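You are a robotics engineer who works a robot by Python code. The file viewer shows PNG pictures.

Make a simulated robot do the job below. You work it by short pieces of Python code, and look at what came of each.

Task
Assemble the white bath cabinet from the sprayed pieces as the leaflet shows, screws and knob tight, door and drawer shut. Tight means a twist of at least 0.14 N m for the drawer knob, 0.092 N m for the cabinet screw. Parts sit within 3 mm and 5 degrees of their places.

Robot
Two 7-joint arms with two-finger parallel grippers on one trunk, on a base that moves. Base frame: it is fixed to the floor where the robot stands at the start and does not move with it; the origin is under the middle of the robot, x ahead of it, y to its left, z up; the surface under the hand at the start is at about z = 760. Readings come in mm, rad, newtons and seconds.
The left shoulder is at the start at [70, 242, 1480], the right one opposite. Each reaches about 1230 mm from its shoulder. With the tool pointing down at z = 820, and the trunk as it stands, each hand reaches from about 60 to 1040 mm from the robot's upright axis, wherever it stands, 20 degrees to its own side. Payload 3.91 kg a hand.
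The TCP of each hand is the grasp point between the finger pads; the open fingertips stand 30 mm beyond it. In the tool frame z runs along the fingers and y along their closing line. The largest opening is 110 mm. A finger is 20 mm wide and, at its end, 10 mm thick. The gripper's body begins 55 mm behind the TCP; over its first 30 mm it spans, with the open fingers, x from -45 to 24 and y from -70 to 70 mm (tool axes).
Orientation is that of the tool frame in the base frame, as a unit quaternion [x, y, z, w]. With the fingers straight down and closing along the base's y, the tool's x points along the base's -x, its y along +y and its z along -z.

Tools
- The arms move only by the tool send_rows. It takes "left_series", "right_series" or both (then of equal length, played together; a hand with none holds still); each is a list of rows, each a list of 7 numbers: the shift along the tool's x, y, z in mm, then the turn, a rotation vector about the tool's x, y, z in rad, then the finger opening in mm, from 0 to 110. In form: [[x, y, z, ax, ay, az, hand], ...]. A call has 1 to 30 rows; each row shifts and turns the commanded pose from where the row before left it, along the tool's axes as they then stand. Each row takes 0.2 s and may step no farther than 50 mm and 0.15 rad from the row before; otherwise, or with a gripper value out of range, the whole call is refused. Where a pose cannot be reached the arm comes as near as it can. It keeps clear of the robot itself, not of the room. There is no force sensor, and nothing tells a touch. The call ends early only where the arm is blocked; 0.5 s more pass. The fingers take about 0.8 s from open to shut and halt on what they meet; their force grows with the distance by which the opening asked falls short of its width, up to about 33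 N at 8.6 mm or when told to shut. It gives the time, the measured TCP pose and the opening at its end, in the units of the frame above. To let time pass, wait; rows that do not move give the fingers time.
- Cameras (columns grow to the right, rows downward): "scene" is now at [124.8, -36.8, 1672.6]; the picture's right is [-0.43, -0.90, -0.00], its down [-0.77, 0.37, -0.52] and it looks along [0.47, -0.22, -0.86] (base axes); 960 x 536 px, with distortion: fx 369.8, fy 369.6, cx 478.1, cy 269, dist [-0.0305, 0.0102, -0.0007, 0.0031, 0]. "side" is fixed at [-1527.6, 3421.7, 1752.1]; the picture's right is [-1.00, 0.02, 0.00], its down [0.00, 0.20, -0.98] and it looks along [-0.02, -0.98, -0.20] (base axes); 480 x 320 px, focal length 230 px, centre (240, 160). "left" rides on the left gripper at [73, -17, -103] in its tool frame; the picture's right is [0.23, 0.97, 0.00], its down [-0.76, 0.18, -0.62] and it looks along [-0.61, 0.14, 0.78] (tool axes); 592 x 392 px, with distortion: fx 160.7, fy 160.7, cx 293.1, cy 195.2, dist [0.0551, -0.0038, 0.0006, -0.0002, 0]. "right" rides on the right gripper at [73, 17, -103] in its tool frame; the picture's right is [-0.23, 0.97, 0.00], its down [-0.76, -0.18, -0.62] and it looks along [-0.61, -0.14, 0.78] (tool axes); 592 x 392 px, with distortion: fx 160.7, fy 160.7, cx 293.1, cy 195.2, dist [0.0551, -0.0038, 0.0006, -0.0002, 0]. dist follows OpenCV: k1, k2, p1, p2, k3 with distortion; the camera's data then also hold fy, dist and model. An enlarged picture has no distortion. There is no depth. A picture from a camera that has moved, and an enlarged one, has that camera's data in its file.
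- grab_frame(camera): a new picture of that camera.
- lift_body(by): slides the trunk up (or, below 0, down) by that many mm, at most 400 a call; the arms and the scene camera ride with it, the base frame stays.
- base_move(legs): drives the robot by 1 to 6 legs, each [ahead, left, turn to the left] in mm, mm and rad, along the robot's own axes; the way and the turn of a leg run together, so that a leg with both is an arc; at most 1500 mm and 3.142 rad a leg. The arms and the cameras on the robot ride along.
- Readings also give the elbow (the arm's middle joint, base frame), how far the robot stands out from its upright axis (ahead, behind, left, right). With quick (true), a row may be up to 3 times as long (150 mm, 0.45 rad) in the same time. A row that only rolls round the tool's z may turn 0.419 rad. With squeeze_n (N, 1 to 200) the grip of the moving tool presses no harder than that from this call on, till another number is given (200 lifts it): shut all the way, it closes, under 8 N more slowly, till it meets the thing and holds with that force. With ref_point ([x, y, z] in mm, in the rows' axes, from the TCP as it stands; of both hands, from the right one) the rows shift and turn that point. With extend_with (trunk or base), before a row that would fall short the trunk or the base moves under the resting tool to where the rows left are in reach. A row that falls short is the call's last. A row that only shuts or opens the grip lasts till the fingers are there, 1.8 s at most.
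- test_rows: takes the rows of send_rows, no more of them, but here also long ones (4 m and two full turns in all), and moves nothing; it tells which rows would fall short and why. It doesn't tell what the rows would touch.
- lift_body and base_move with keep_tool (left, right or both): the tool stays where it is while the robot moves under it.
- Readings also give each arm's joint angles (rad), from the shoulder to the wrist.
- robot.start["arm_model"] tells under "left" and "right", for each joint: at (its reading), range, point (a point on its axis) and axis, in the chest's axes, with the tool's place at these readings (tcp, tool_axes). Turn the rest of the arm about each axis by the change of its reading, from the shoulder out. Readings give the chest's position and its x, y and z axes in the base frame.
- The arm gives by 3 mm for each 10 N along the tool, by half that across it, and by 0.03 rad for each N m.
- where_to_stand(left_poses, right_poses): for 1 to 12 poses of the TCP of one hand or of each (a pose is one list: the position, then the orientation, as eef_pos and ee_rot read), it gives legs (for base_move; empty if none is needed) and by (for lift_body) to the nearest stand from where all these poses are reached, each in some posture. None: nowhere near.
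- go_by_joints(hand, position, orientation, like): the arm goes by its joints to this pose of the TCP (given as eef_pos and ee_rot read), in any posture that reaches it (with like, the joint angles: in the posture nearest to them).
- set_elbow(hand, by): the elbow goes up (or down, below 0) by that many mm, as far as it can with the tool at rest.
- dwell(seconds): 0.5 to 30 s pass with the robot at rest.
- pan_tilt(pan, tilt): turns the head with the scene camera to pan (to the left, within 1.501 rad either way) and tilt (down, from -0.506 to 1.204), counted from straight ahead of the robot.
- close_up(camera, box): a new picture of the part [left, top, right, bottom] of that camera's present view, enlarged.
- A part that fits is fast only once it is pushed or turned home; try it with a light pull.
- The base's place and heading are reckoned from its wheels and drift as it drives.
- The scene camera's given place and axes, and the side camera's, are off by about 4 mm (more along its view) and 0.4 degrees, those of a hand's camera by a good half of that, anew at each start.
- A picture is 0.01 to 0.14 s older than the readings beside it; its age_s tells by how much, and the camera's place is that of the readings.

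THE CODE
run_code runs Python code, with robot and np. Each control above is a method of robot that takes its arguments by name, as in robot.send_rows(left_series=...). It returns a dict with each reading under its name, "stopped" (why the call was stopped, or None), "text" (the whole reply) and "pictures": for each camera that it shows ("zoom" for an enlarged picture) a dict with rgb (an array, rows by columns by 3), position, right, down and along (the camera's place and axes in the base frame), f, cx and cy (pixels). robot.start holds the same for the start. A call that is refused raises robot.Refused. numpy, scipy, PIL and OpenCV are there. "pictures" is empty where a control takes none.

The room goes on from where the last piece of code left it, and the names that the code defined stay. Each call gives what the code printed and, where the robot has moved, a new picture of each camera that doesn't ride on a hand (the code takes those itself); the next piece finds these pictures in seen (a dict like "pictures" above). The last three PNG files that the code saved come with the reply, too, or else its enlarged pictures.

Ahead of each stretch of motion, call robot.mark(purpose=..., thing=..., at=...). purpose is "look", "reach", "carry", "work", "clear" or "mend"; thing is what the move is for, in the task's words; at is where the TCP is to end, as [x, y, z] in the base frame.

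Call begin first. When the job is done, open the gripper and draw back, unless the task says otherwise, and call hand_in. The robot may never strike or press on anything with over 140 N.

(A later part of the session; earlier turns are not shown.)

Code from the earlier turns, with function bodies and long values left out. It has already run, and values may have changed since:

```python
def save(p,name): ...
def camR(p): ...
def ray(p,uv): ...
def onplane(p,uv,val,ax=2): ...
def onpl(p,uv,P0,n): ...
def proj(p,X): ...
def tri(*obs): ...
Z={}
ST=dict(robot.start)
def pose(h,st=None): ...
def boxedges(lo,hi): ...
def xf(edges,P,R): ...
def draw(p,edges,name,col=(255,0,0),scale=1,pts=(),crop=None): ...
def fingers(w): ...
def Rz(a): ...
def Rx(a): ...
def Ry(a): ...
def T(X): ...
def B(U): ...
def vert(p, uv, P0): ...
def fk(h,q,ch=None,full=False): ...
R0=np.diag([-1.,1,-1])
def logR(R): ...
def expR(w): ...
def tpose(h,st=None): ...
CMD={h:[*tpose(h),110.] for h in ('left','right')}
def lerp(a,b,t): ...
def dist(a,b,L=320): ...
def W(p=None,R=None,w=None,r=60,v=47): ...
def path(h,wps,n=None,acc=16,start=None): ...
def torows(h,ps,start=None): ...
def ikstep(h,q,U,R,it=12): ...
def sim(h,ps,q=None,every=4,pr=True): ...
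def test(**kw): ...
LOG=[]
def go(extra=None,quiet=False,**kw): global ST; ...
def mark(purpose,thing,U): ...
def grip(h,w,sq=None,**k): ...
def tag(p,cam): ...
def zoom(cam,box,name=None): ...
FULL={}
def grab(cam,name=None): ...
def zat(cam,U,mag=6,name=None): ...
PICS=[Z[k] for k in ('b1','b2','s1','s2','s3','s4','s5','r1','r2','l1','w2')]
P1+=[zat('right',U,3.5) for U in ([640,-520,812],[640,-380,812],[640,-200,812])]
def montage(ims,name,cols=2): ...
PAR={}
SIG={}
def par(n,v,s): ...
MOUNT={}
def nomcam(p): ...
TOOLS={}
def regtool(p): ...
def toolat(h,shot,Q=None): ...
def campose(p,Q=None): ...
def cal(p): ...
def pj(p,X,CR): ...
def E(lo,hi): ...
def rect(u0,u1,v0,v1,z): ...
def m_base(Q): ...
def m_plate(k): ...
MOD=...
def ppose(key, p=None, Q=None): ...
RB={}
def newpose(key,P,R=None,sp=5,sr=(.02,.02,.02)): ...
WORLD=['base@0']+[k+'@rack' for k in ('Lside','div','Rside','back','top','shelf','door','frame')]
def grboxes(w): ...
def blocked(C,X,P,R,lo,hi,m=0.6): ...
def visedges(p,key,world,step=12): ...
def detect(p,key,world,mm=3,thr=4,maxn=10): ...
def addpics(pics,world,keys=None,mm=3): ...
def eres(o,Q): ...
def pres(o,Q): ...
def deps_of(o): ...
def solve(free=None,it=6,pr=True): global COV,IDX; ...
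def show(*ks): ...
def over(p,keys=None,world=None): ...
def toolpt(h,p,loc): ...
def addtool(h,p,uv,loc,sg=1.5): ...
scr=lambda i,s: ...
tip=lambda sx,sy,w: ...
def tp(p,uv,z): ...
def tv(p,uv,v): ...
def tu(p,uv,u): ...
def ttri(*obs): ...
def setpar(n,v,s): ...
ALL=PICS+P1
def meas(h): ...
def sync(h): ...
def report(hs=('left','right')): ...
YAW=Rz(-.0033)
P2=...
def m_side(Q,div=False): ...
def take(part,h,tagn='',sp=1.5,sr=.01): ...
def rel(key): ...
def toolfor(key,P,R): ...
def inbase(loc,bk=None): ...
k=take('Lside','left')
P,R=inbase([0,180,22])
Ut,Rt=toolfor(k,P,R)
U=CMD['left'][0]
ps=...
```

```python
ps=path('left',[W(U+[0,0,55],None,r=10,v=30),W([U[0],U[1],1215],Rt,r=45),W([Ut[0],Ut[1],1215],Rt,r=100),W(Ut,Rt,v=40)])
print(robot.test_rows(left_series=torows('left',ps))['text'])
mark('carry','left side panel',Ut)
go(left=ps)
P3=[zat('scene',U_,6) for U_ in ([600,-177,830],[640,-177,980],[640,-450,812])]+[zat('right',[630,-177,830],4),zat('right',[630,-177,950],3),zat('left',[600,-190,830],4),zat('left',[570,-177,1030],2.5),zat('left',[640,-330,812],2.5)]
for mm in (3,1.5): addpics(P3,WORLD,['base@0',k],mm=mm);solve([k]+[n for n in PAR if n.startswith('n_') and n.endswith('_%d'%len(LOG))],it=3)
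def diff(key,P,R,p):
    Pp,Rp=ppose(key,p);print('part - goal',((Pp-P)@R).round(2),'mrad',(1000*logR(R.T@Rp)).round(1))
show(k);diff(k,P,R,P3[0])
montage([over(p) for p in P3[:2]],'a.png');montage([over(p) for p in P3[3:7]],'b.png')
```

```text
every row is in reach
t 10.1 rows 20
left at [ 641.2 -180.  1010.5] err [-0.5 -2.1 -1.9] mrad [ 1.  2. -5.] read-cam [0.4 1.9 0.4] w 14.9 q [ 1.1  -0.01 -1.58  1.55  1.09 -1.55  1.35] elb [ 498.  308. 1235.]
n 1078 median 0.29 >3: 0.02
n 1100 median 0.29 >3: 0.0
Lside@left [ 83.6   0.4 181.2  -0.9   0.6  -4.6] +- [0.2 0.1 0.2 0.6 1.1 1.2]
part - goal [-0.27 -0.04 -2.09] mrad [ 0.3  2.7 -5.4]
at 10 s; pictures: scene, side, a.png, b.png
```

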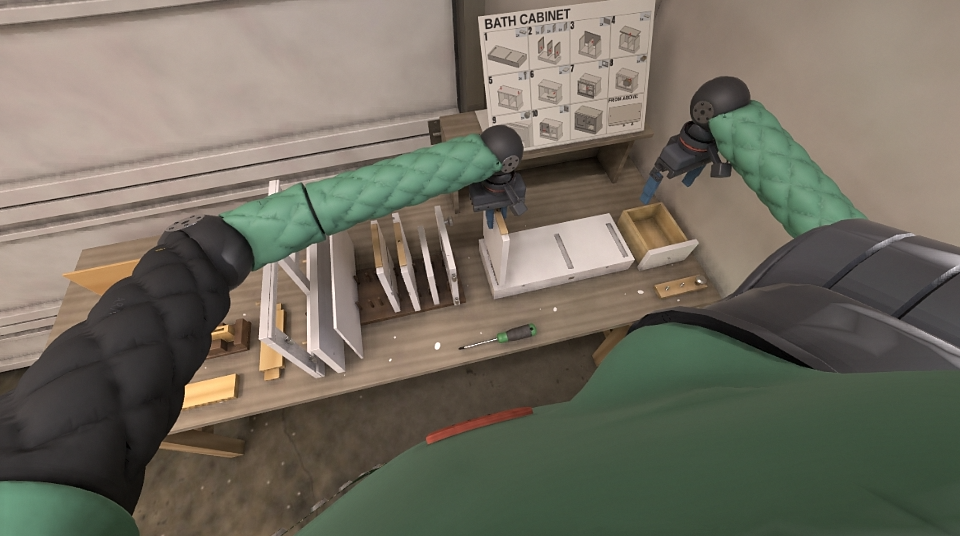

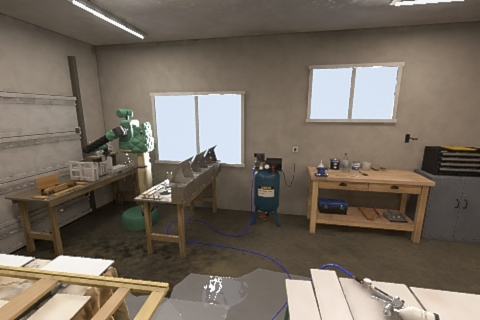

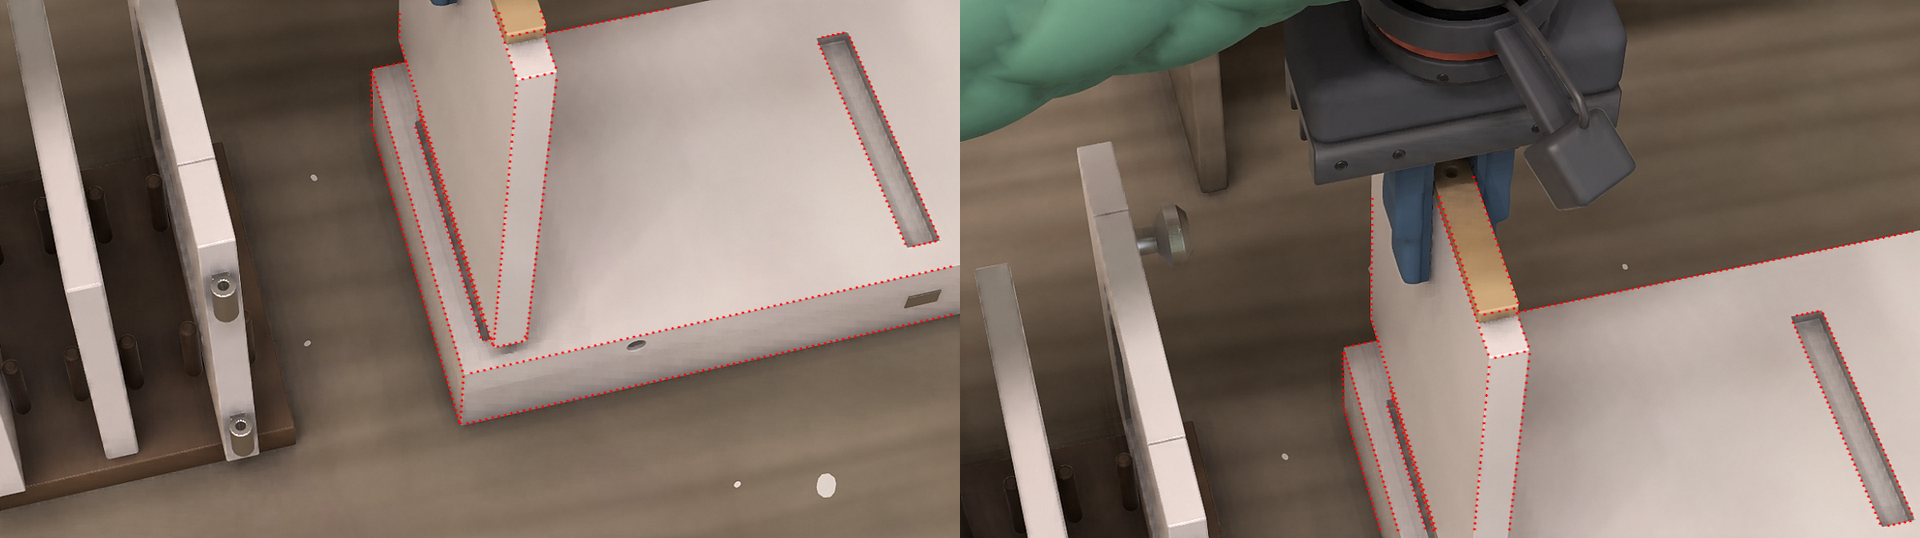

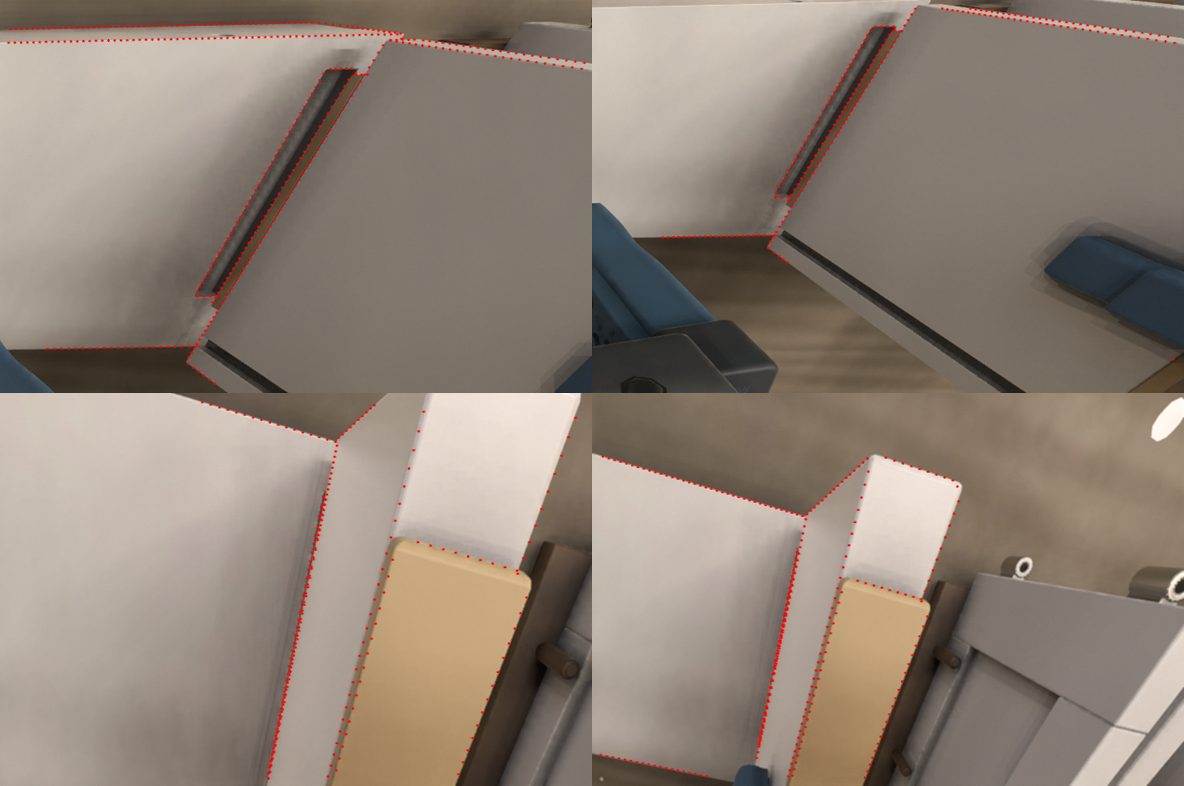

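```python
solve(it=2);show('cam_scene','cam_left','cam_right','base@0',k,*[n for n in PAR if n.startswith('n_left')])
P,R=inbase([0,180,0]);diff(k,P,R,P3[0])
sync('left');Ut,Rt=toolfor(k,P,R)
mark('work','left side panel',Ut)
go(left=path('left',[W(Ut+[0,0,10],Rt,r=4,v=6),W(Ut+[0,0,-4],Rt,v=3.5)]))
def look(pics,keys,free,mms=(3,1.5),pr=True):
    for mm in mms: addpics(pics,WORLD,keys,mm=mm);solve(list(free)+[n for n in PAR if n.startswith('n_') and n.endswith('_%d'%len(LOG))],it=3,pr=pr and mm==mms[-1])
P4=[zat('scene',U_,6) for U_ in ([600,-177,830],[640,-450,812])]+[zat('right',[630,-177,830],4),zat('left',[570,-177,1030],2.5),zat('left',[640,-330,812],2.5)]
look(P4,['base@0',k],[]);diff(k,P,R,P4[0])
montage([P4[0]['rgb'],P4[2]['rgb']],'a.png')
```

```text
n 6890 median 0.19 >3: 0.0
cam_scene [ 0.5  0.9  5.1 -2.4 -1.5  5.3] +- [0.9 0.8 0.8 0.9 0.9 0.7]
cam_left [-1.4  1.   0.5  3.8  2.5  1.4] +- [0.2 0.4 0.5 0.9 1.  0.8]
cam_right [ 1.3 -0.7  0.4  3.4  1.9  1.9] +- [0.2 0.4 0.6 1.1 0.9 0.9]
base@0 [ 556.7 -357.7  809.8   -0.    -0.    -3.2] +- [0.4 0.3 0.7 0.2 0.2 0.8]
Lside@left [ 83.6   0.5 181.   -0.9   0.9  -5. ] +- [0.3 0.2 0.7 1.  1.4 1.4]
n_left_0 [-0.5 -0.2 -0.3 -0.5  0.   0.2] +- [0.3 0.3 0.3 0.6 0.6 0.6]
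n_left_1 [ 0.5  0.3 -0.2  0.4 -0.1  0.4] +- [0.2 0.2 0.2 0.5 0.6 0.6]
n_left_3 [-0.3 -0.4  0.3  0.2  0.1 -0.1] +- [0.3 0.2 0.2 0.6 0.7 0.6]
n_left_4 [ 0.4  1.  -0.1 -0.1  0.1 -0.4] +- [0.3 0.2 0.3 0.6 0.6 0.6]
part - goal [-0.27 -0.15 20.1 ] mrad [ 0.5  3.  -5. ]
t 11.6 rows 7
left at [ 641.7 -179.9  990.6] err [ 0.4 -1.6  4.1] mrad [-2.  1. -2.] read-cam [-0.2  1.6  1.2] w 14.9 q [ 1.08 -0.01 -1.6   1.52  1.08 -1.53  1.34] elb [ 492.  306. 1224.]
n 518 median 0.21 >3: 0.0
part - goal [ 0.21 -0.4   0.28] mrad [-1.4  1.3 -2.6]
at 12 s; pictures: scene, side, a.png
```

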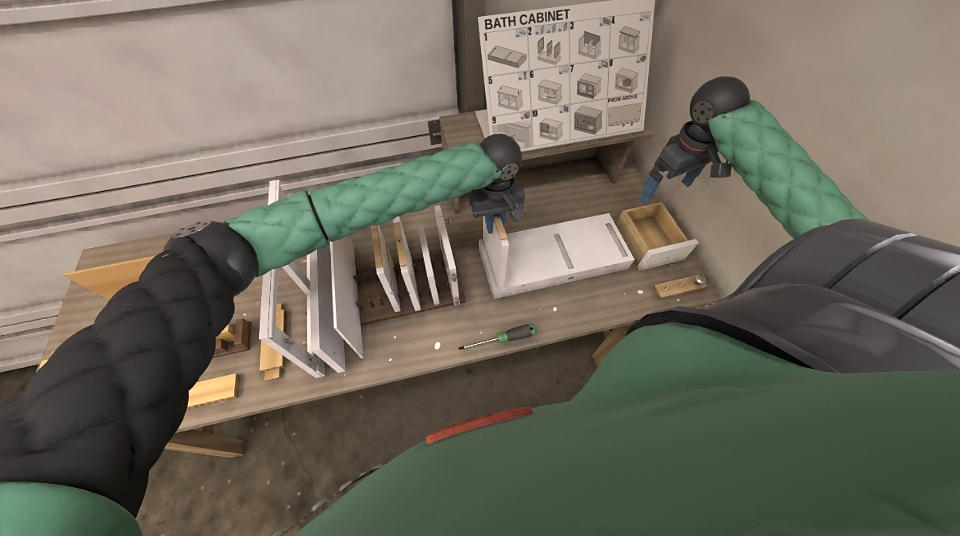

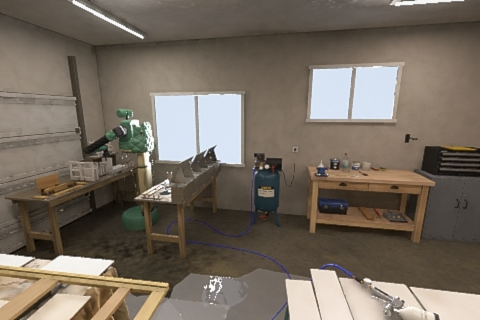

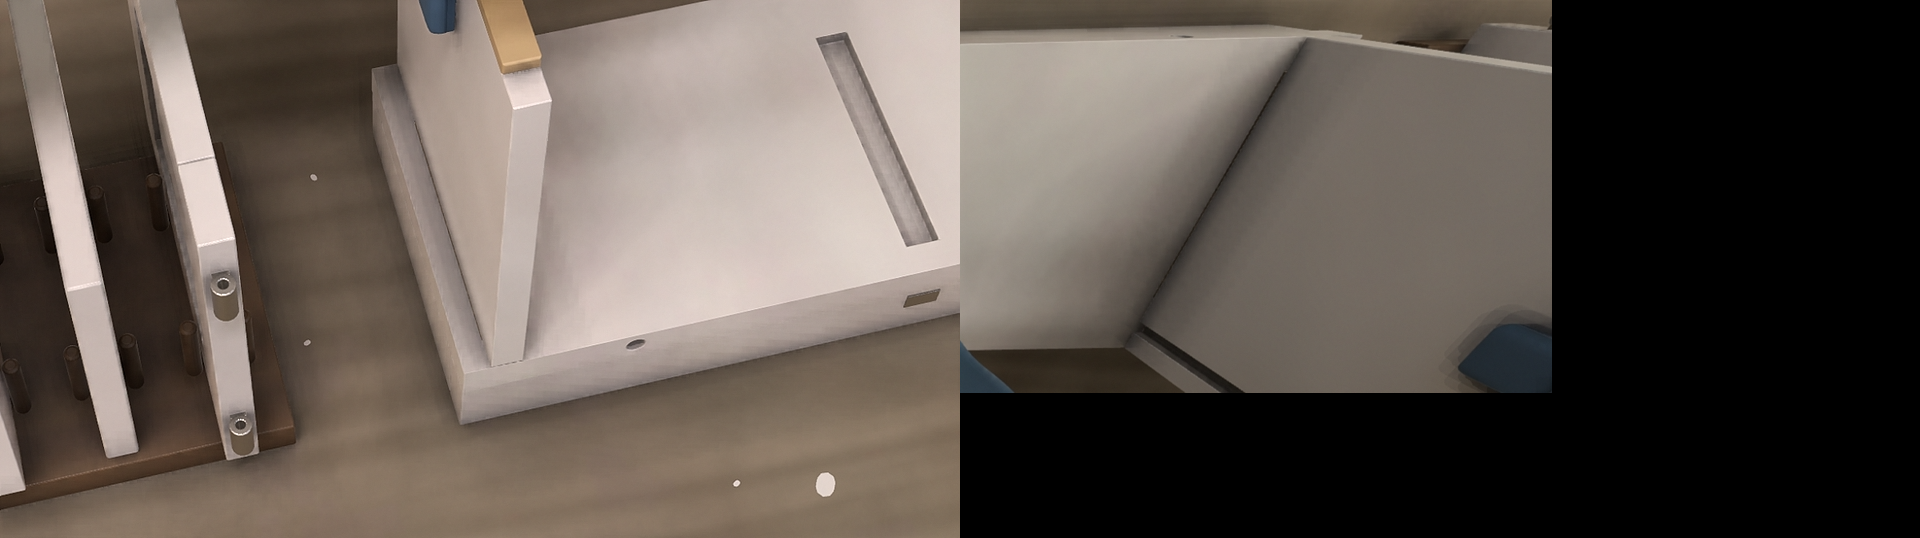

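```python
def regtool(p):
    if p['cam'] in MOUNT:
        h=p['cam'];C,Rc=nomcam(p);t,M=MOUNT[h];R=Rc@M.T;U=C-R@t;TOOLS[(h,p['shot'])]=(U,R)
        n='n_%s_%d'%(h,p['shot']);m=np.r_[.45*(p['tool'][h][0]-U),0,0,0];s=np.array([.55]*3+[.0008]*3)
        par(n,m,s);SIG[n]=(m,s)
for p in ALL+P2+P3+P4: regtool(p)
mark('work','left side panel',Ut)
go(left=path('left',[W(Ut+[0,0,2.5],Rt,v=4)]))
P5=[zat('scene',[600,-177,830],6),zat('right',[630,-177,830],4),zat('left',[570,-177,1030],2.5),zat('left',[640,-330,812],2.5)]
look(P5,['base@0',k],[]);diff(k,P,R,P5[0])
montage([P5[0]['rgb'],P5[1]['rgb']],'a.png')
```

```text
t 12.7 rows 3
left at [ 642.6 -178.3  993.9] err [ 1.3 -0.   0.8] mrad [-1.  2. -3.] read-cam [ 0.8  0.2 -0.3] w 14.9 q [ 1.09 -0.01 -1.6   1.53  1.09 -1.52  1.35] elb [ 497.  306. 1230.]
n 413 median 0.25 >3: 0.0
part - goal [-0.09 -0.01  2.78] mrad [-1.6  2.8 -3.2]
at 13 s; pictures: scene, side, a.png
```

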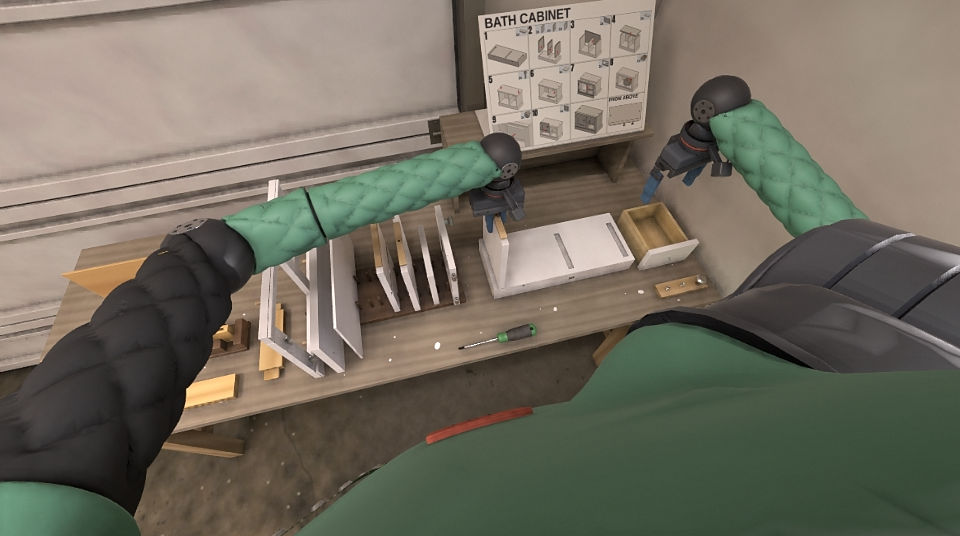

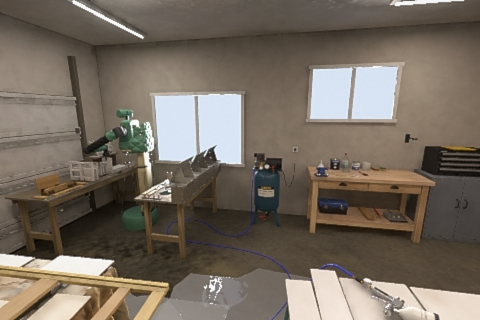

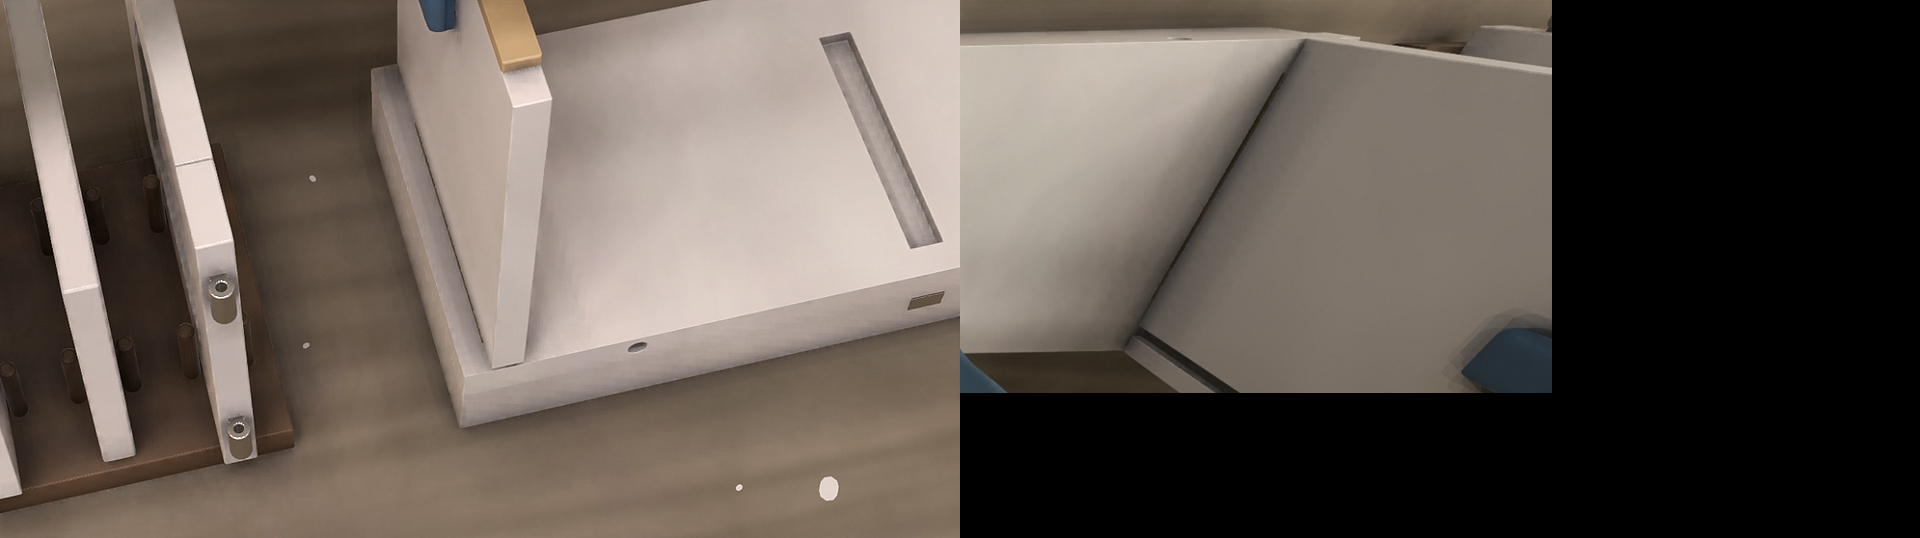

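```python
mark('work','left side panel',Ut)
go(left=path('left',[W(Ut+[0,0,-11],Rt,v=4)]))
def quick(key,cams,P,R):
    pics=[zat(c,u,m) for c,u,m in cams];look(pics,[w for w in WORLD if w.startswith('base@')]+[key],[],pr=False);diff(key,P,R,pics[0]);return pics
cams=[('scene',[600,-177,830],6),('right',[630,-177,830],4),('left',[570,-177,1030],2.5),('left',[640,-330,812],2.5)]
Pa=quick(k,cams,P,R)
go(left=path('left',[W(Ut+[0,0,2],Rt,v=5)]))
Pb=quick(k,cams,P,R)
montage([Pa[0]['rgb'],Pa[1]['rgb'],Pb[0]['rgb'],Pb[1]['rgb']],'a.png')
```

```text
t 13.9 rows 5
left at [ 642.3 -179.1  992. ] err [ 1.  -0.8 12.5] mrad [-1.  1. -1.] read-cam [-0.   0.1 -1.2] w 14.9 q [ 1.08 -0.01 -1.6   1.52  1.08 -1.52  1.34] elb [ 494.  307. 1226.]
part - goal [ 0.29 -0.27  0.69] mrad [-0.3  1.3 -1.8]
t 15.1 rows 4
left at [ 642.2 -178.1  993.2] err [0.9 0.2 0.6] mrad [-3. -1. -1.] read-cam [-0.1  0.6 -0.6] w 14.9 q [ 1.08 -0.01 -1.6   1.53  1.08 -1.53  1.35] elb [ 496.  306. 1222.]
part - goal [ 0.24 -0.08  2.17] mrad [-2.8 -0.3 -1. ]
at 15 s; pictures: scene, side, a.png
```

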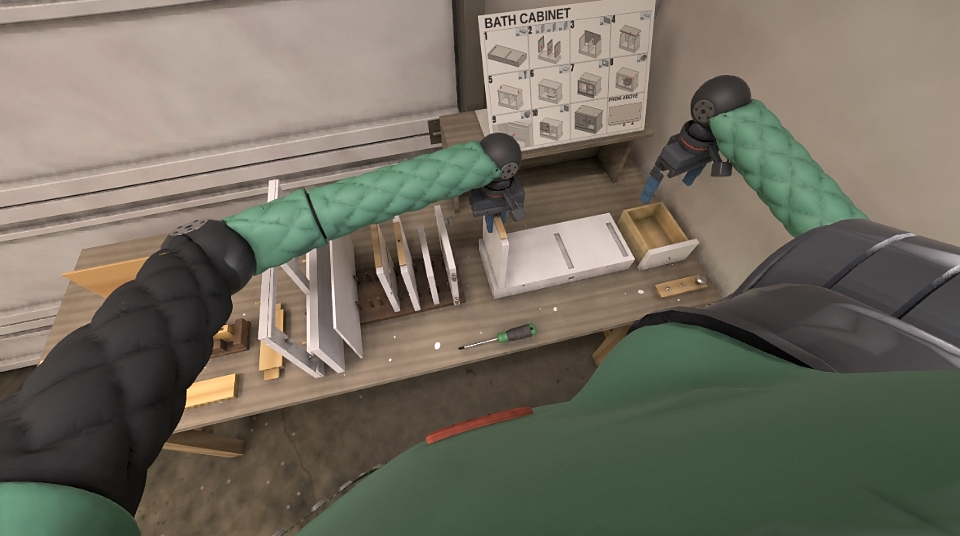

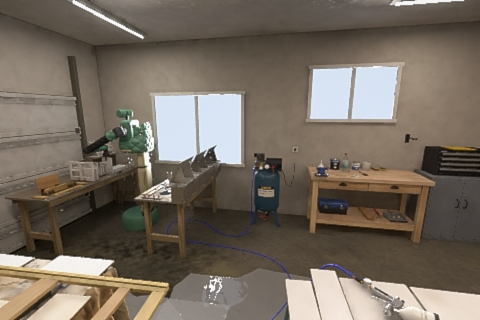

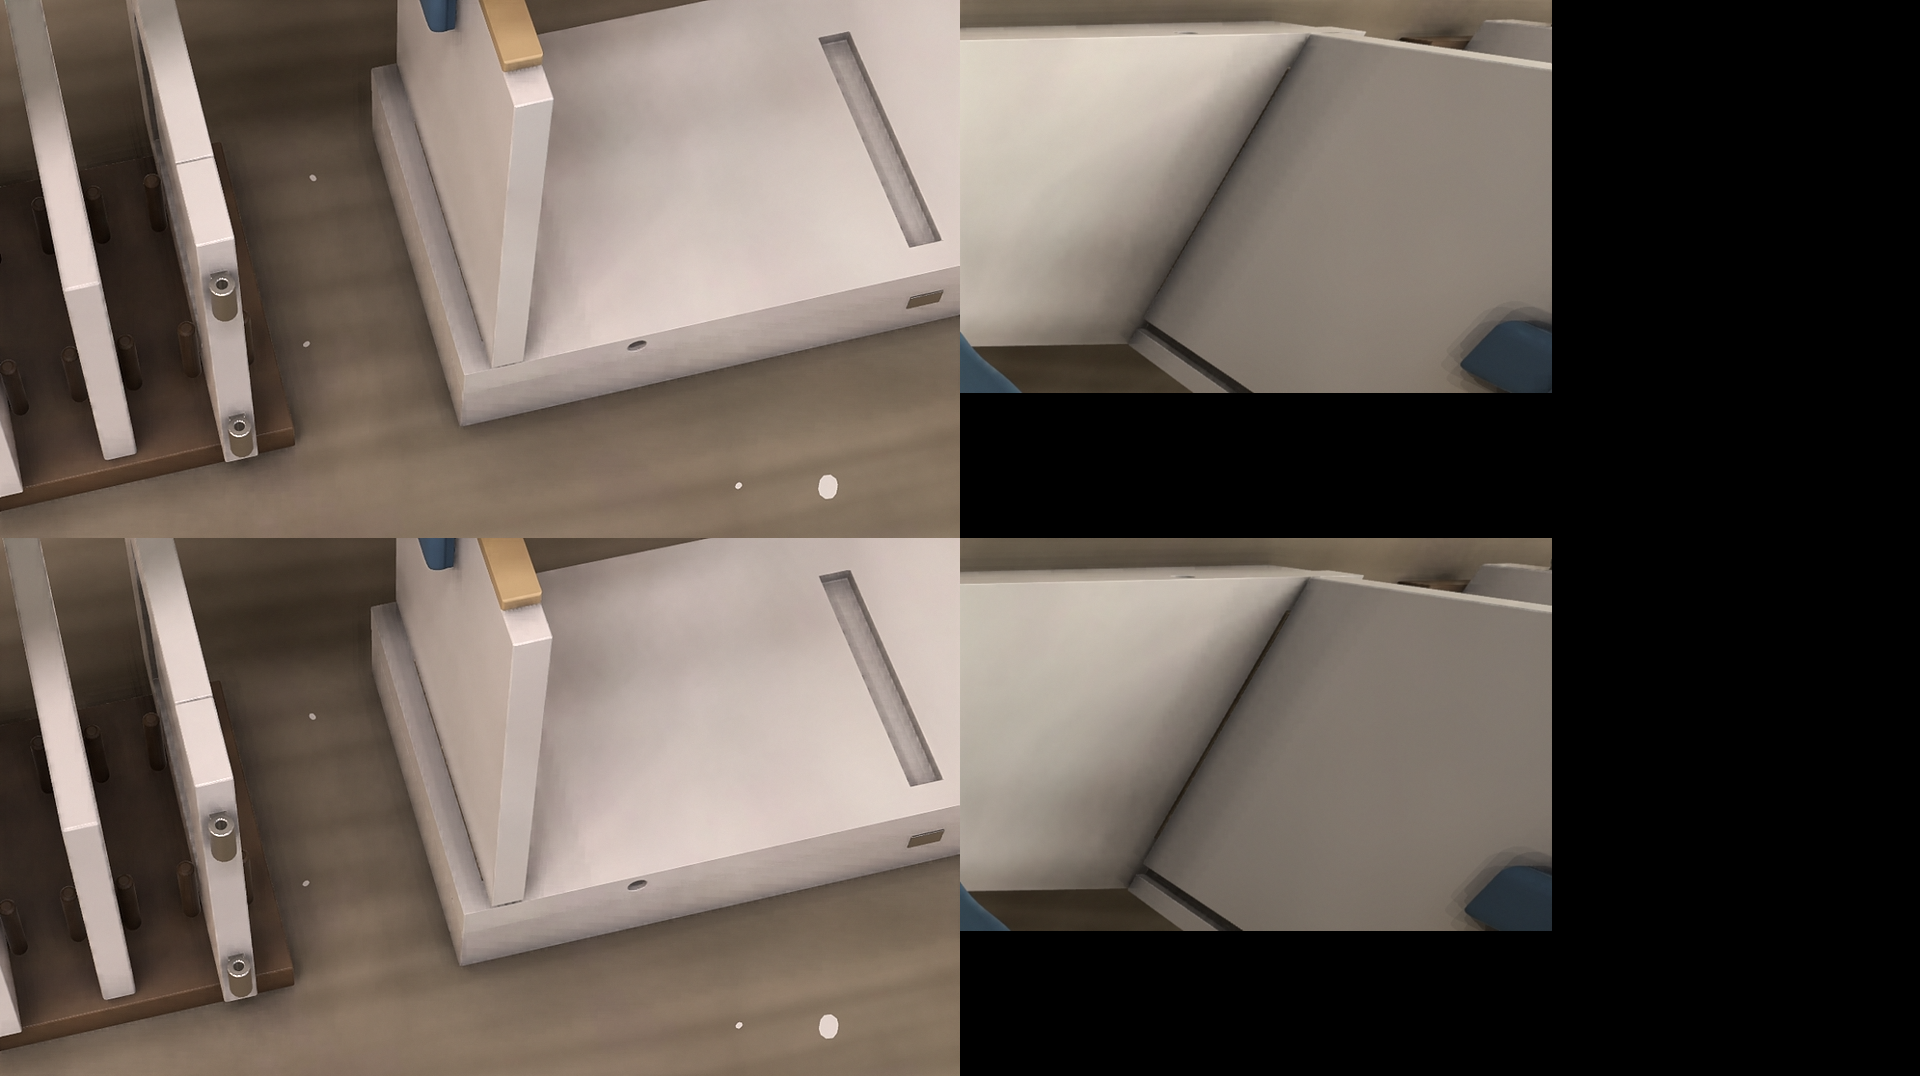

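```python
def put(key,P,R,tagn='cab',sp=1.0,sr=.006):
    nk=key.split('@')[0]+'@'+tagn;newpose(nk,P,R,sp=sp,sr=(sr,)*3);WORLD[WORLD.index(key)]=nk;return nk
mark('clear','left side panel',Ut+[0,0,0])
ps=path('left',[W(Ut+[0,0,-2],Rt,v=4)]);ps.append((ps[-1][0],ps[-1][1],36.))
go(left=ps)
put(k,P,R)
Ug=ppose('div@rack')[0]+[75,-.2,182];print(Ug)
mark('reach','divider',Ug)
ps=path('left',[W(Ut+[0,0,95],Rt,r=30,v=35),W([Ug[0],Ug[1],1085],YAW@R0,34,r=50),W(Ug+[0,0,70])])
go(left=ps)
P6=[zat('scene',U_,6) for U_ in ([600,-177,900],[640,-450,812],[640,60,930])]+[zat('right',[630,-177,900],2.5),zat('right',[630,-450,812],2.5),zat('left',[600,99,980],3),zat('left',[700,60,980],3),zat('left',[640,210,960],3)]
look(P6,None,['Lside@cab']);show('Lside@cab');print(inbase([0,180,0])[0])
montage([over(p) for p in (P6[3],P6[5],P6[6],P6[7])],'a.png')
```

```text
t 16.1 rows 3
left at [ 642.3 -178.   989.6] err [0.9 0.3 1.1] mrad [-4. -3. -0.] read-cam [ 0.2  0.8 -1. ] w 35.9 q [ 1.08 -0.01 -1.6   1.53  1.07 -1.52  1.35] elb [ 494.  309. 1224.]
[647.71  99.18 964.89]
t 19.4 rows 12
left at [ 646.9   99.6 1035.6] err [-0.8  0.4  0.8] mrad [1. 1. 0.] read-cam [ 0.1  0.6 -0.1] w 33.8 q [ 1.13  0.47 -1.53  1.85  1.14 -1.52  1.18] elb [ 418.  553. 1268.]
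n 1384 median 0.23 >3: 0.0
Lside@cab [ 557.7 -178.   811.3   -1.8   -0.2   -0.3] +- [0.3 0.3 0.3 1.5 2.2 2.1]
[ 557.33 -177.7   809.79]
at 19 s; pictures: scene, side, a.png
```

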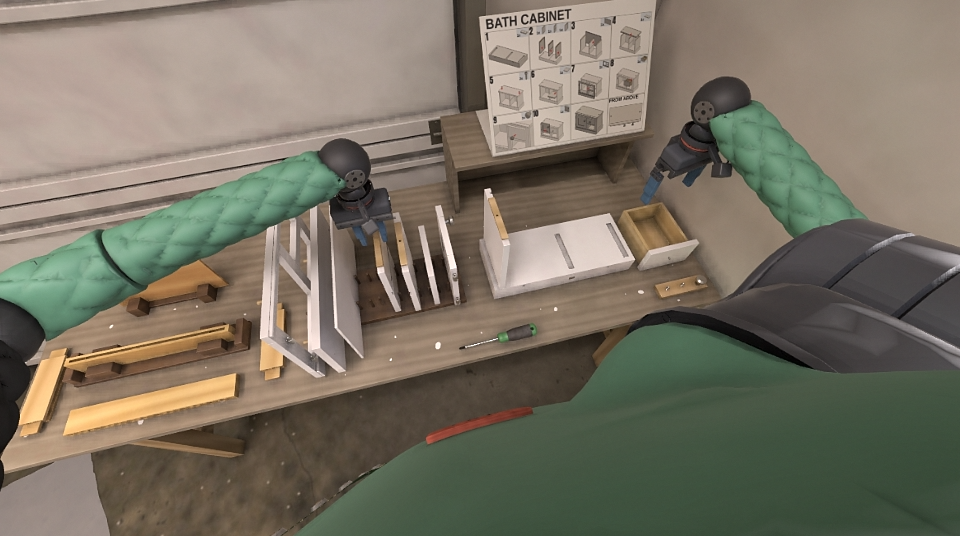

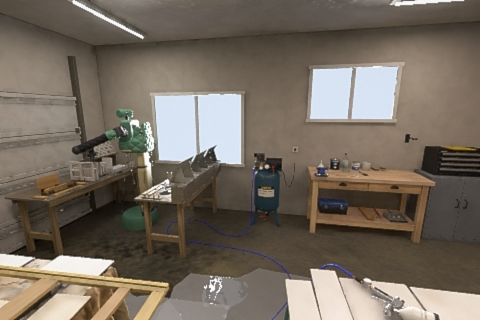

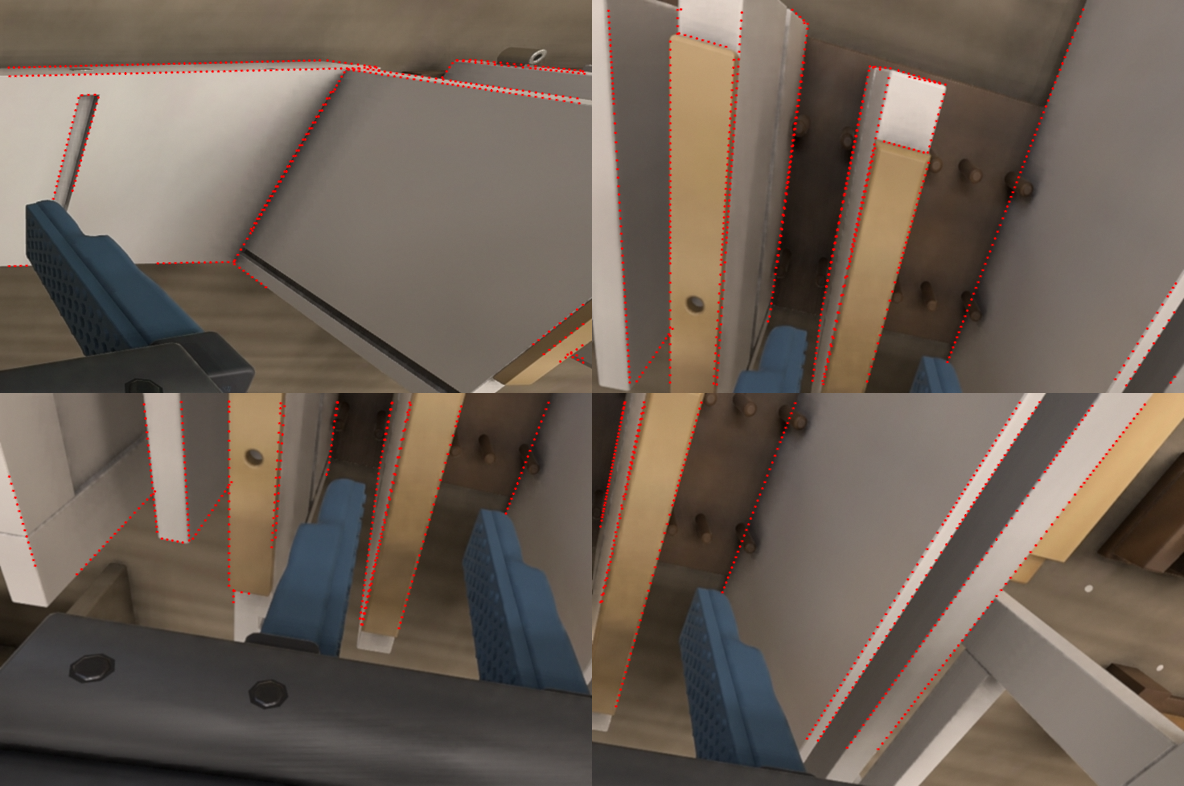

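```python
sync('left');mark('reach','divider',Ug)
ps=path('left',[W(Ug,YAW@R0,34,v=35)]);go(left=ps);grip('left',0)
k=take('div','left')
P7=[zat('left',[570,99,985],2.5),zat('left',[600,40,980],2.5),zat('left',[640,210,960],3),zat('scene',[600,90,900],6)]
look(P7,None,[k],(2,1.2));show(k)
P,R=inbase([0,-20,20]);Ut,Rt=toolfor(k,P,R);U=sync('left')[0]
ps=path('left',[W(U+[0,0,55],None,r=10,v=30),W([U[0],U[1],1215],Rt,r=45),W([Ut[0],-130,1240],Rt,r=60),W([Ut[0],Ut[1],1240],Rt,r=110),W(Ut,Rt,v=40)])
for b in ps: print(b[0].round(),end=' ')
sim('left',ps);print(robot.test_rows(left_series=torows('left',ps))['text'])
```

```text
t 20.7 rows 5
left at [650.2  98.4 964.6] err [ 2.5 -0.7 -0.3] mrad [ 2. -0. -2.] read-cam [-0.1  1.1 -0.6] w 33.8 q [ 1.07  0.45 -1.57  1.77  1.08 -1.45  1.14] elb [ 411.  540. 1235.]
t 21.5 rows 1
left at [649.5  98.9 965.5] err [ 1.8 -0.3  0.6] mrad [ 2. -9.  2.] read-cam [ 0.2  0.7 -0.2] w 15.0 q [ 1.07  0.45 -1.57  1.77  1.07 -1.44  1.15] elb [ 410.  541. 1239.]
n 623 median 0.28 >3: 0.0
div@left [ 77.5   0.3 181.9  -1.5  -1.    0.3] +- [0.4 0.2 0.5 1.  2.2 2.6]
[648.  99. 974.] [648.  99. 997.] [ 648.   99. 1030.] [ 648.   99. 1074.] [ 648.   99. 1121.] [ 648.   99. 1167.] [ 647.   83. 1209.] [ 644.   39. 1222.] [ 641.   -7. 1227.] [ 638.  -54. 1232.] [ 635. -100. 1236.] [ 633. -147. 1239.] [ 633. -193. 1240.] [ 633. -240. 1240.] [ 633. -286. 1239.] [ 633. -329. 1228.] [ 633. -361. 1199.] [ 633. -375. 1161.] [ 633. -378. 1121.] [ 633. -378. 1081.] [ 633. -378. 1044.] [ 633. -378. 1020.] [ 633. -378. 1012.] 3 [ 648.   99. 1074.] [ 1.16  0.47 -1.5   1.89  1.18 -1.57  1.2 ] elb [ 424.  554. 1286.] wr [ 638.  102. 1271.] 
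7 [ 644.   39. 1222.] [ 1.3   0.37 -1.4   1.93  1.35 -1.72  1.32] elb [ 476.  512. 1350.] wr [ 634.   42. 1419.] 
11 [ 633. -147. 1239.] [ 1.33  0.04 -1.42  1.75  1.35 -1.75  1.47] elb [ 538.  344. 1356.] wr [ 623. -143. 1436.] 
15 [ 633. -329. 1228.] [ 1.33 -0.29 -1.46  1.42  1.31 -1.71  1.48] elb [ 541.  165. 1365.] wr [ 622. -326. 1425.] 
19 [ 633. -378. 1081.] [ 1.2  -0.38 -1.61  1.23  1.2  -1.55  1.41] elb [ 511.  113. 1302.] wr [ 622. -374. 1278.] 
22 [ 633. -378. 1012.] [ 1.13 -0.39 -1.67  1.16  1.16 -1.47  1.38] elb [ 497.  106. 1271.] wr [ 622. -374. 1209.] 
every row is in reach
at 22 s; pictures: scene, side, 170_zoom.png, 171_zoom.png, 173_zoom.png
```

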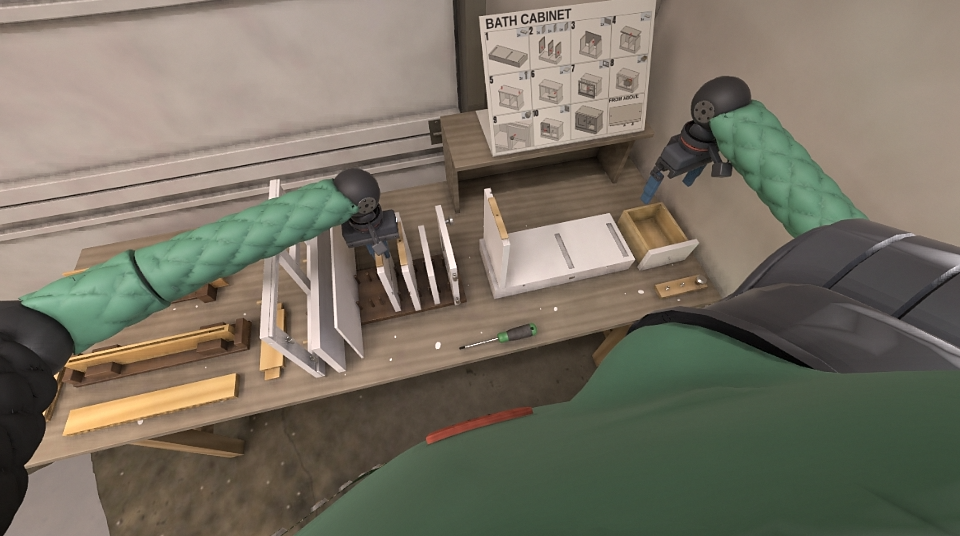

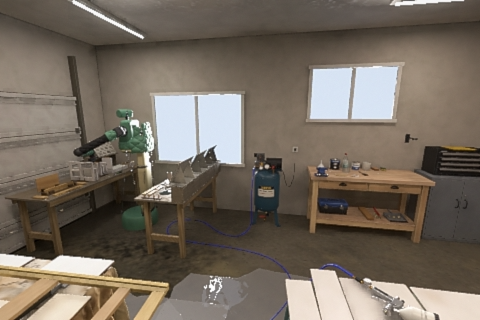

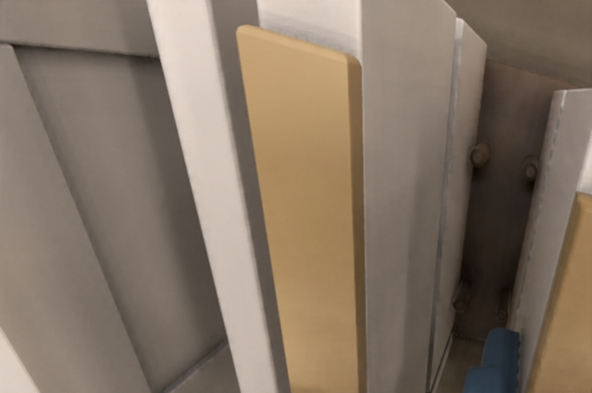

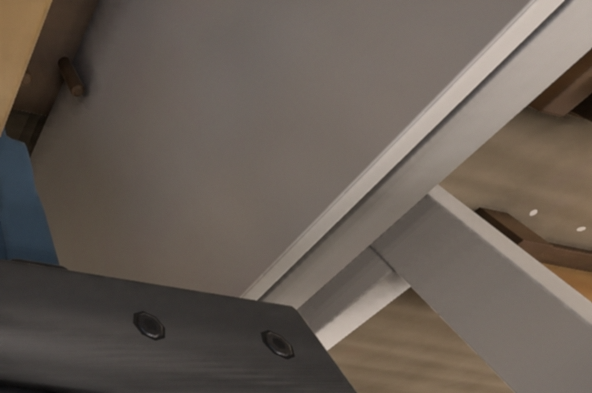

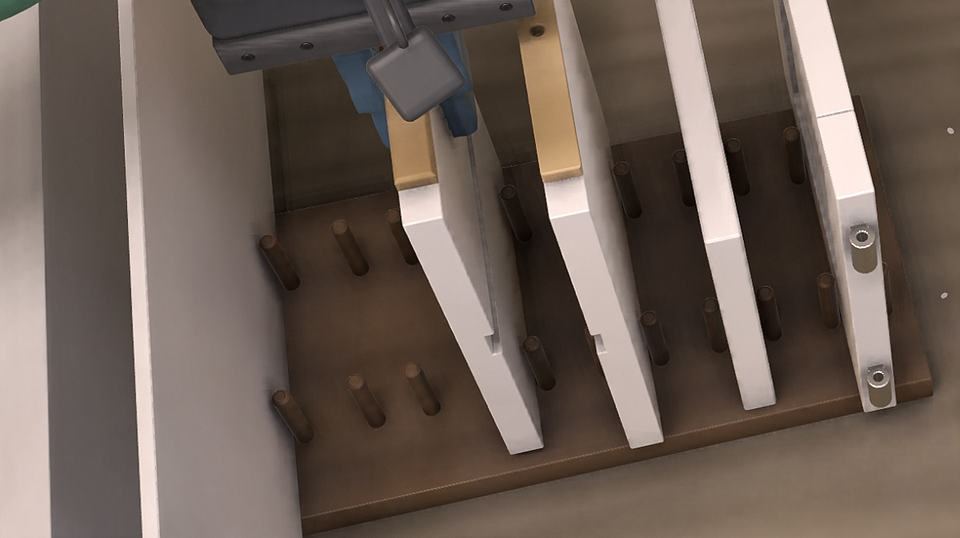

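```python
mark('carry','divider',Ut);go(left=ps)
P8=[zat('scene',U_,6) for U_ in ([600,-377,830],[640,-200,900])]+[zat('right',[630,-377,830],3.5),zat('right',[600,-520,812],3.5),zat('right',[560,-377,980],2),zat('left',[560,-377,1030],2.5),zat('left',[640,-500,812],2.5),zat('left',[640,-220,900],2.5)]
look(P8,['base@0','Lside@cab',k],[k]);P,R=inbase([0,-20,0]);diff(k,P,R,P8[0]);show(k)
montage([over(p) for p in P8[:1]],'a.png');montage([over(p) for p in (P8[2],P8[4],P8[5],P8[6])],'b.png')
```

```text
t 26.7 rows 23
left at [ 634.2 -377.6 1012.7] err [1.5 0.3 0.3] mrad [-6.  6. -1.] read-cam [-0.1  1.  -0.1] w 15.0 q [ 1.13 -0.38 -1.66  1.17  1.15 -1.47  1.37] elb [ 497.  110. 1271.]
n 1398 median 0.33 >3: 0.0
part - goal [ 1.7  -0.32 20.97] mrad [-6.   5.  -2.5]
div@left [ 77.4   0.3 182.1  -1.6  -1.9   0.2] +- [0.2 0.1 0.3 0.6 1.1 1.6]
at 27 s; pictures: scene, side, a.png, b.png
```

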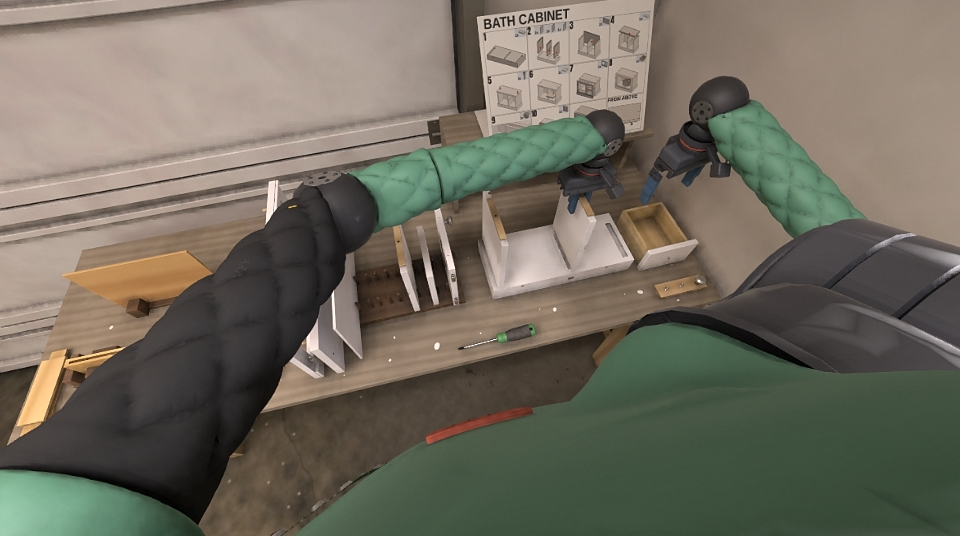

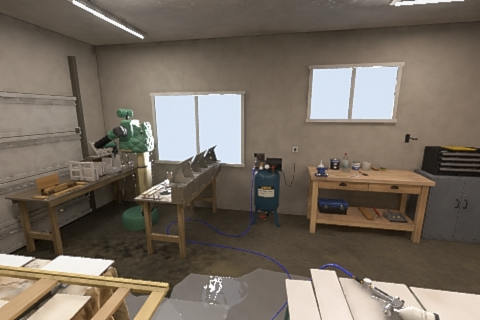

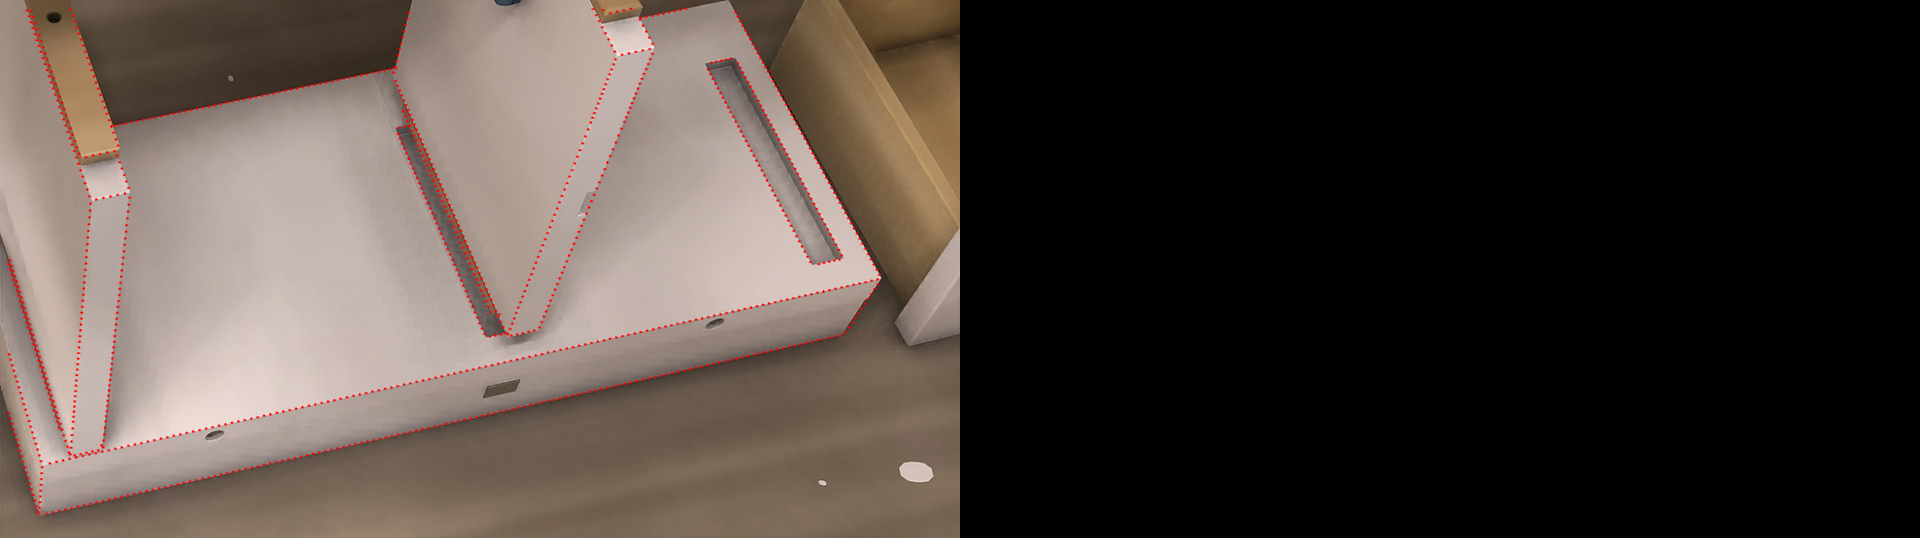

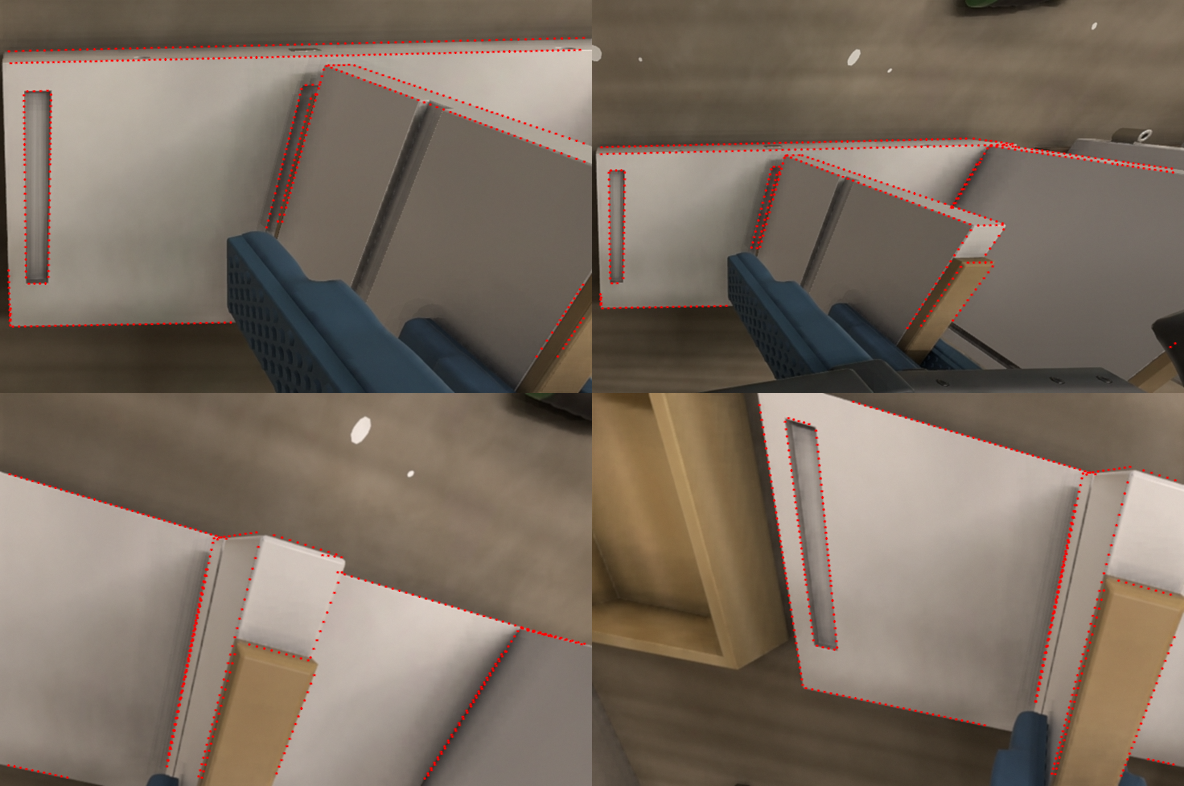

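```python
def corr(h,key,P,R,about,g=0.0):
    # tool pose that puts the part's local point 'about' at its goal, taking the share g of the turn error out
    U,Rt=sync(h);p,r=rel(key);Rp=Rt@r;Rn=expR(g*logR(R@Rp.T))@Rt;about=np.array(about,float)
    return P+R@about-Rn@(p+r@about),Rn
solve(it=2)
diff(k,P,R,P8[0])
Ut,Rt=corr('left',k,P,R,[75,0,-5],0.3);print(Ut)
mark('work','divider',Ut)
go(left=path('left',[W(Ut+[0,0,11],Rt,r=4,v=6),W(Ut+[0,0,-5],Rt,v=3.5)]))
Pa=quick(k,[('scene',[600,-377,830],6),('right',[630,-377,830],3.5),('left',[560,-377,1030],2.5),('left',[640,-500,812],2.5)],P,R)
montage([Pa[0]['rgb'],Pa[1]['rgb']],'a.png')
```

```text
n 11855 median 0.21 >3: 0.0
part - goal [ 1.59 -0.21 20.72] mrad [-6.   5.5 -4.1]
[ 633.44 -377.08  992.99]
t 28.3 rows 7
left at [ 633.2 -377.5  994.1] err [-0.2 -0.5  6.1] mrad [ 3. -2.  1.] read-cam [-0.1  0.1 -0.2] w 15.0 q [ 1.11 -0.39 -1.69  1.14  1.15 -1.45  1.37] elb [ 494.  107. 1263.]
part - goal [-0.23 -0.    0.96] mrad [-1.7  1.3 -2.6]
at 28 s; pictures: scene, side, a.png
```

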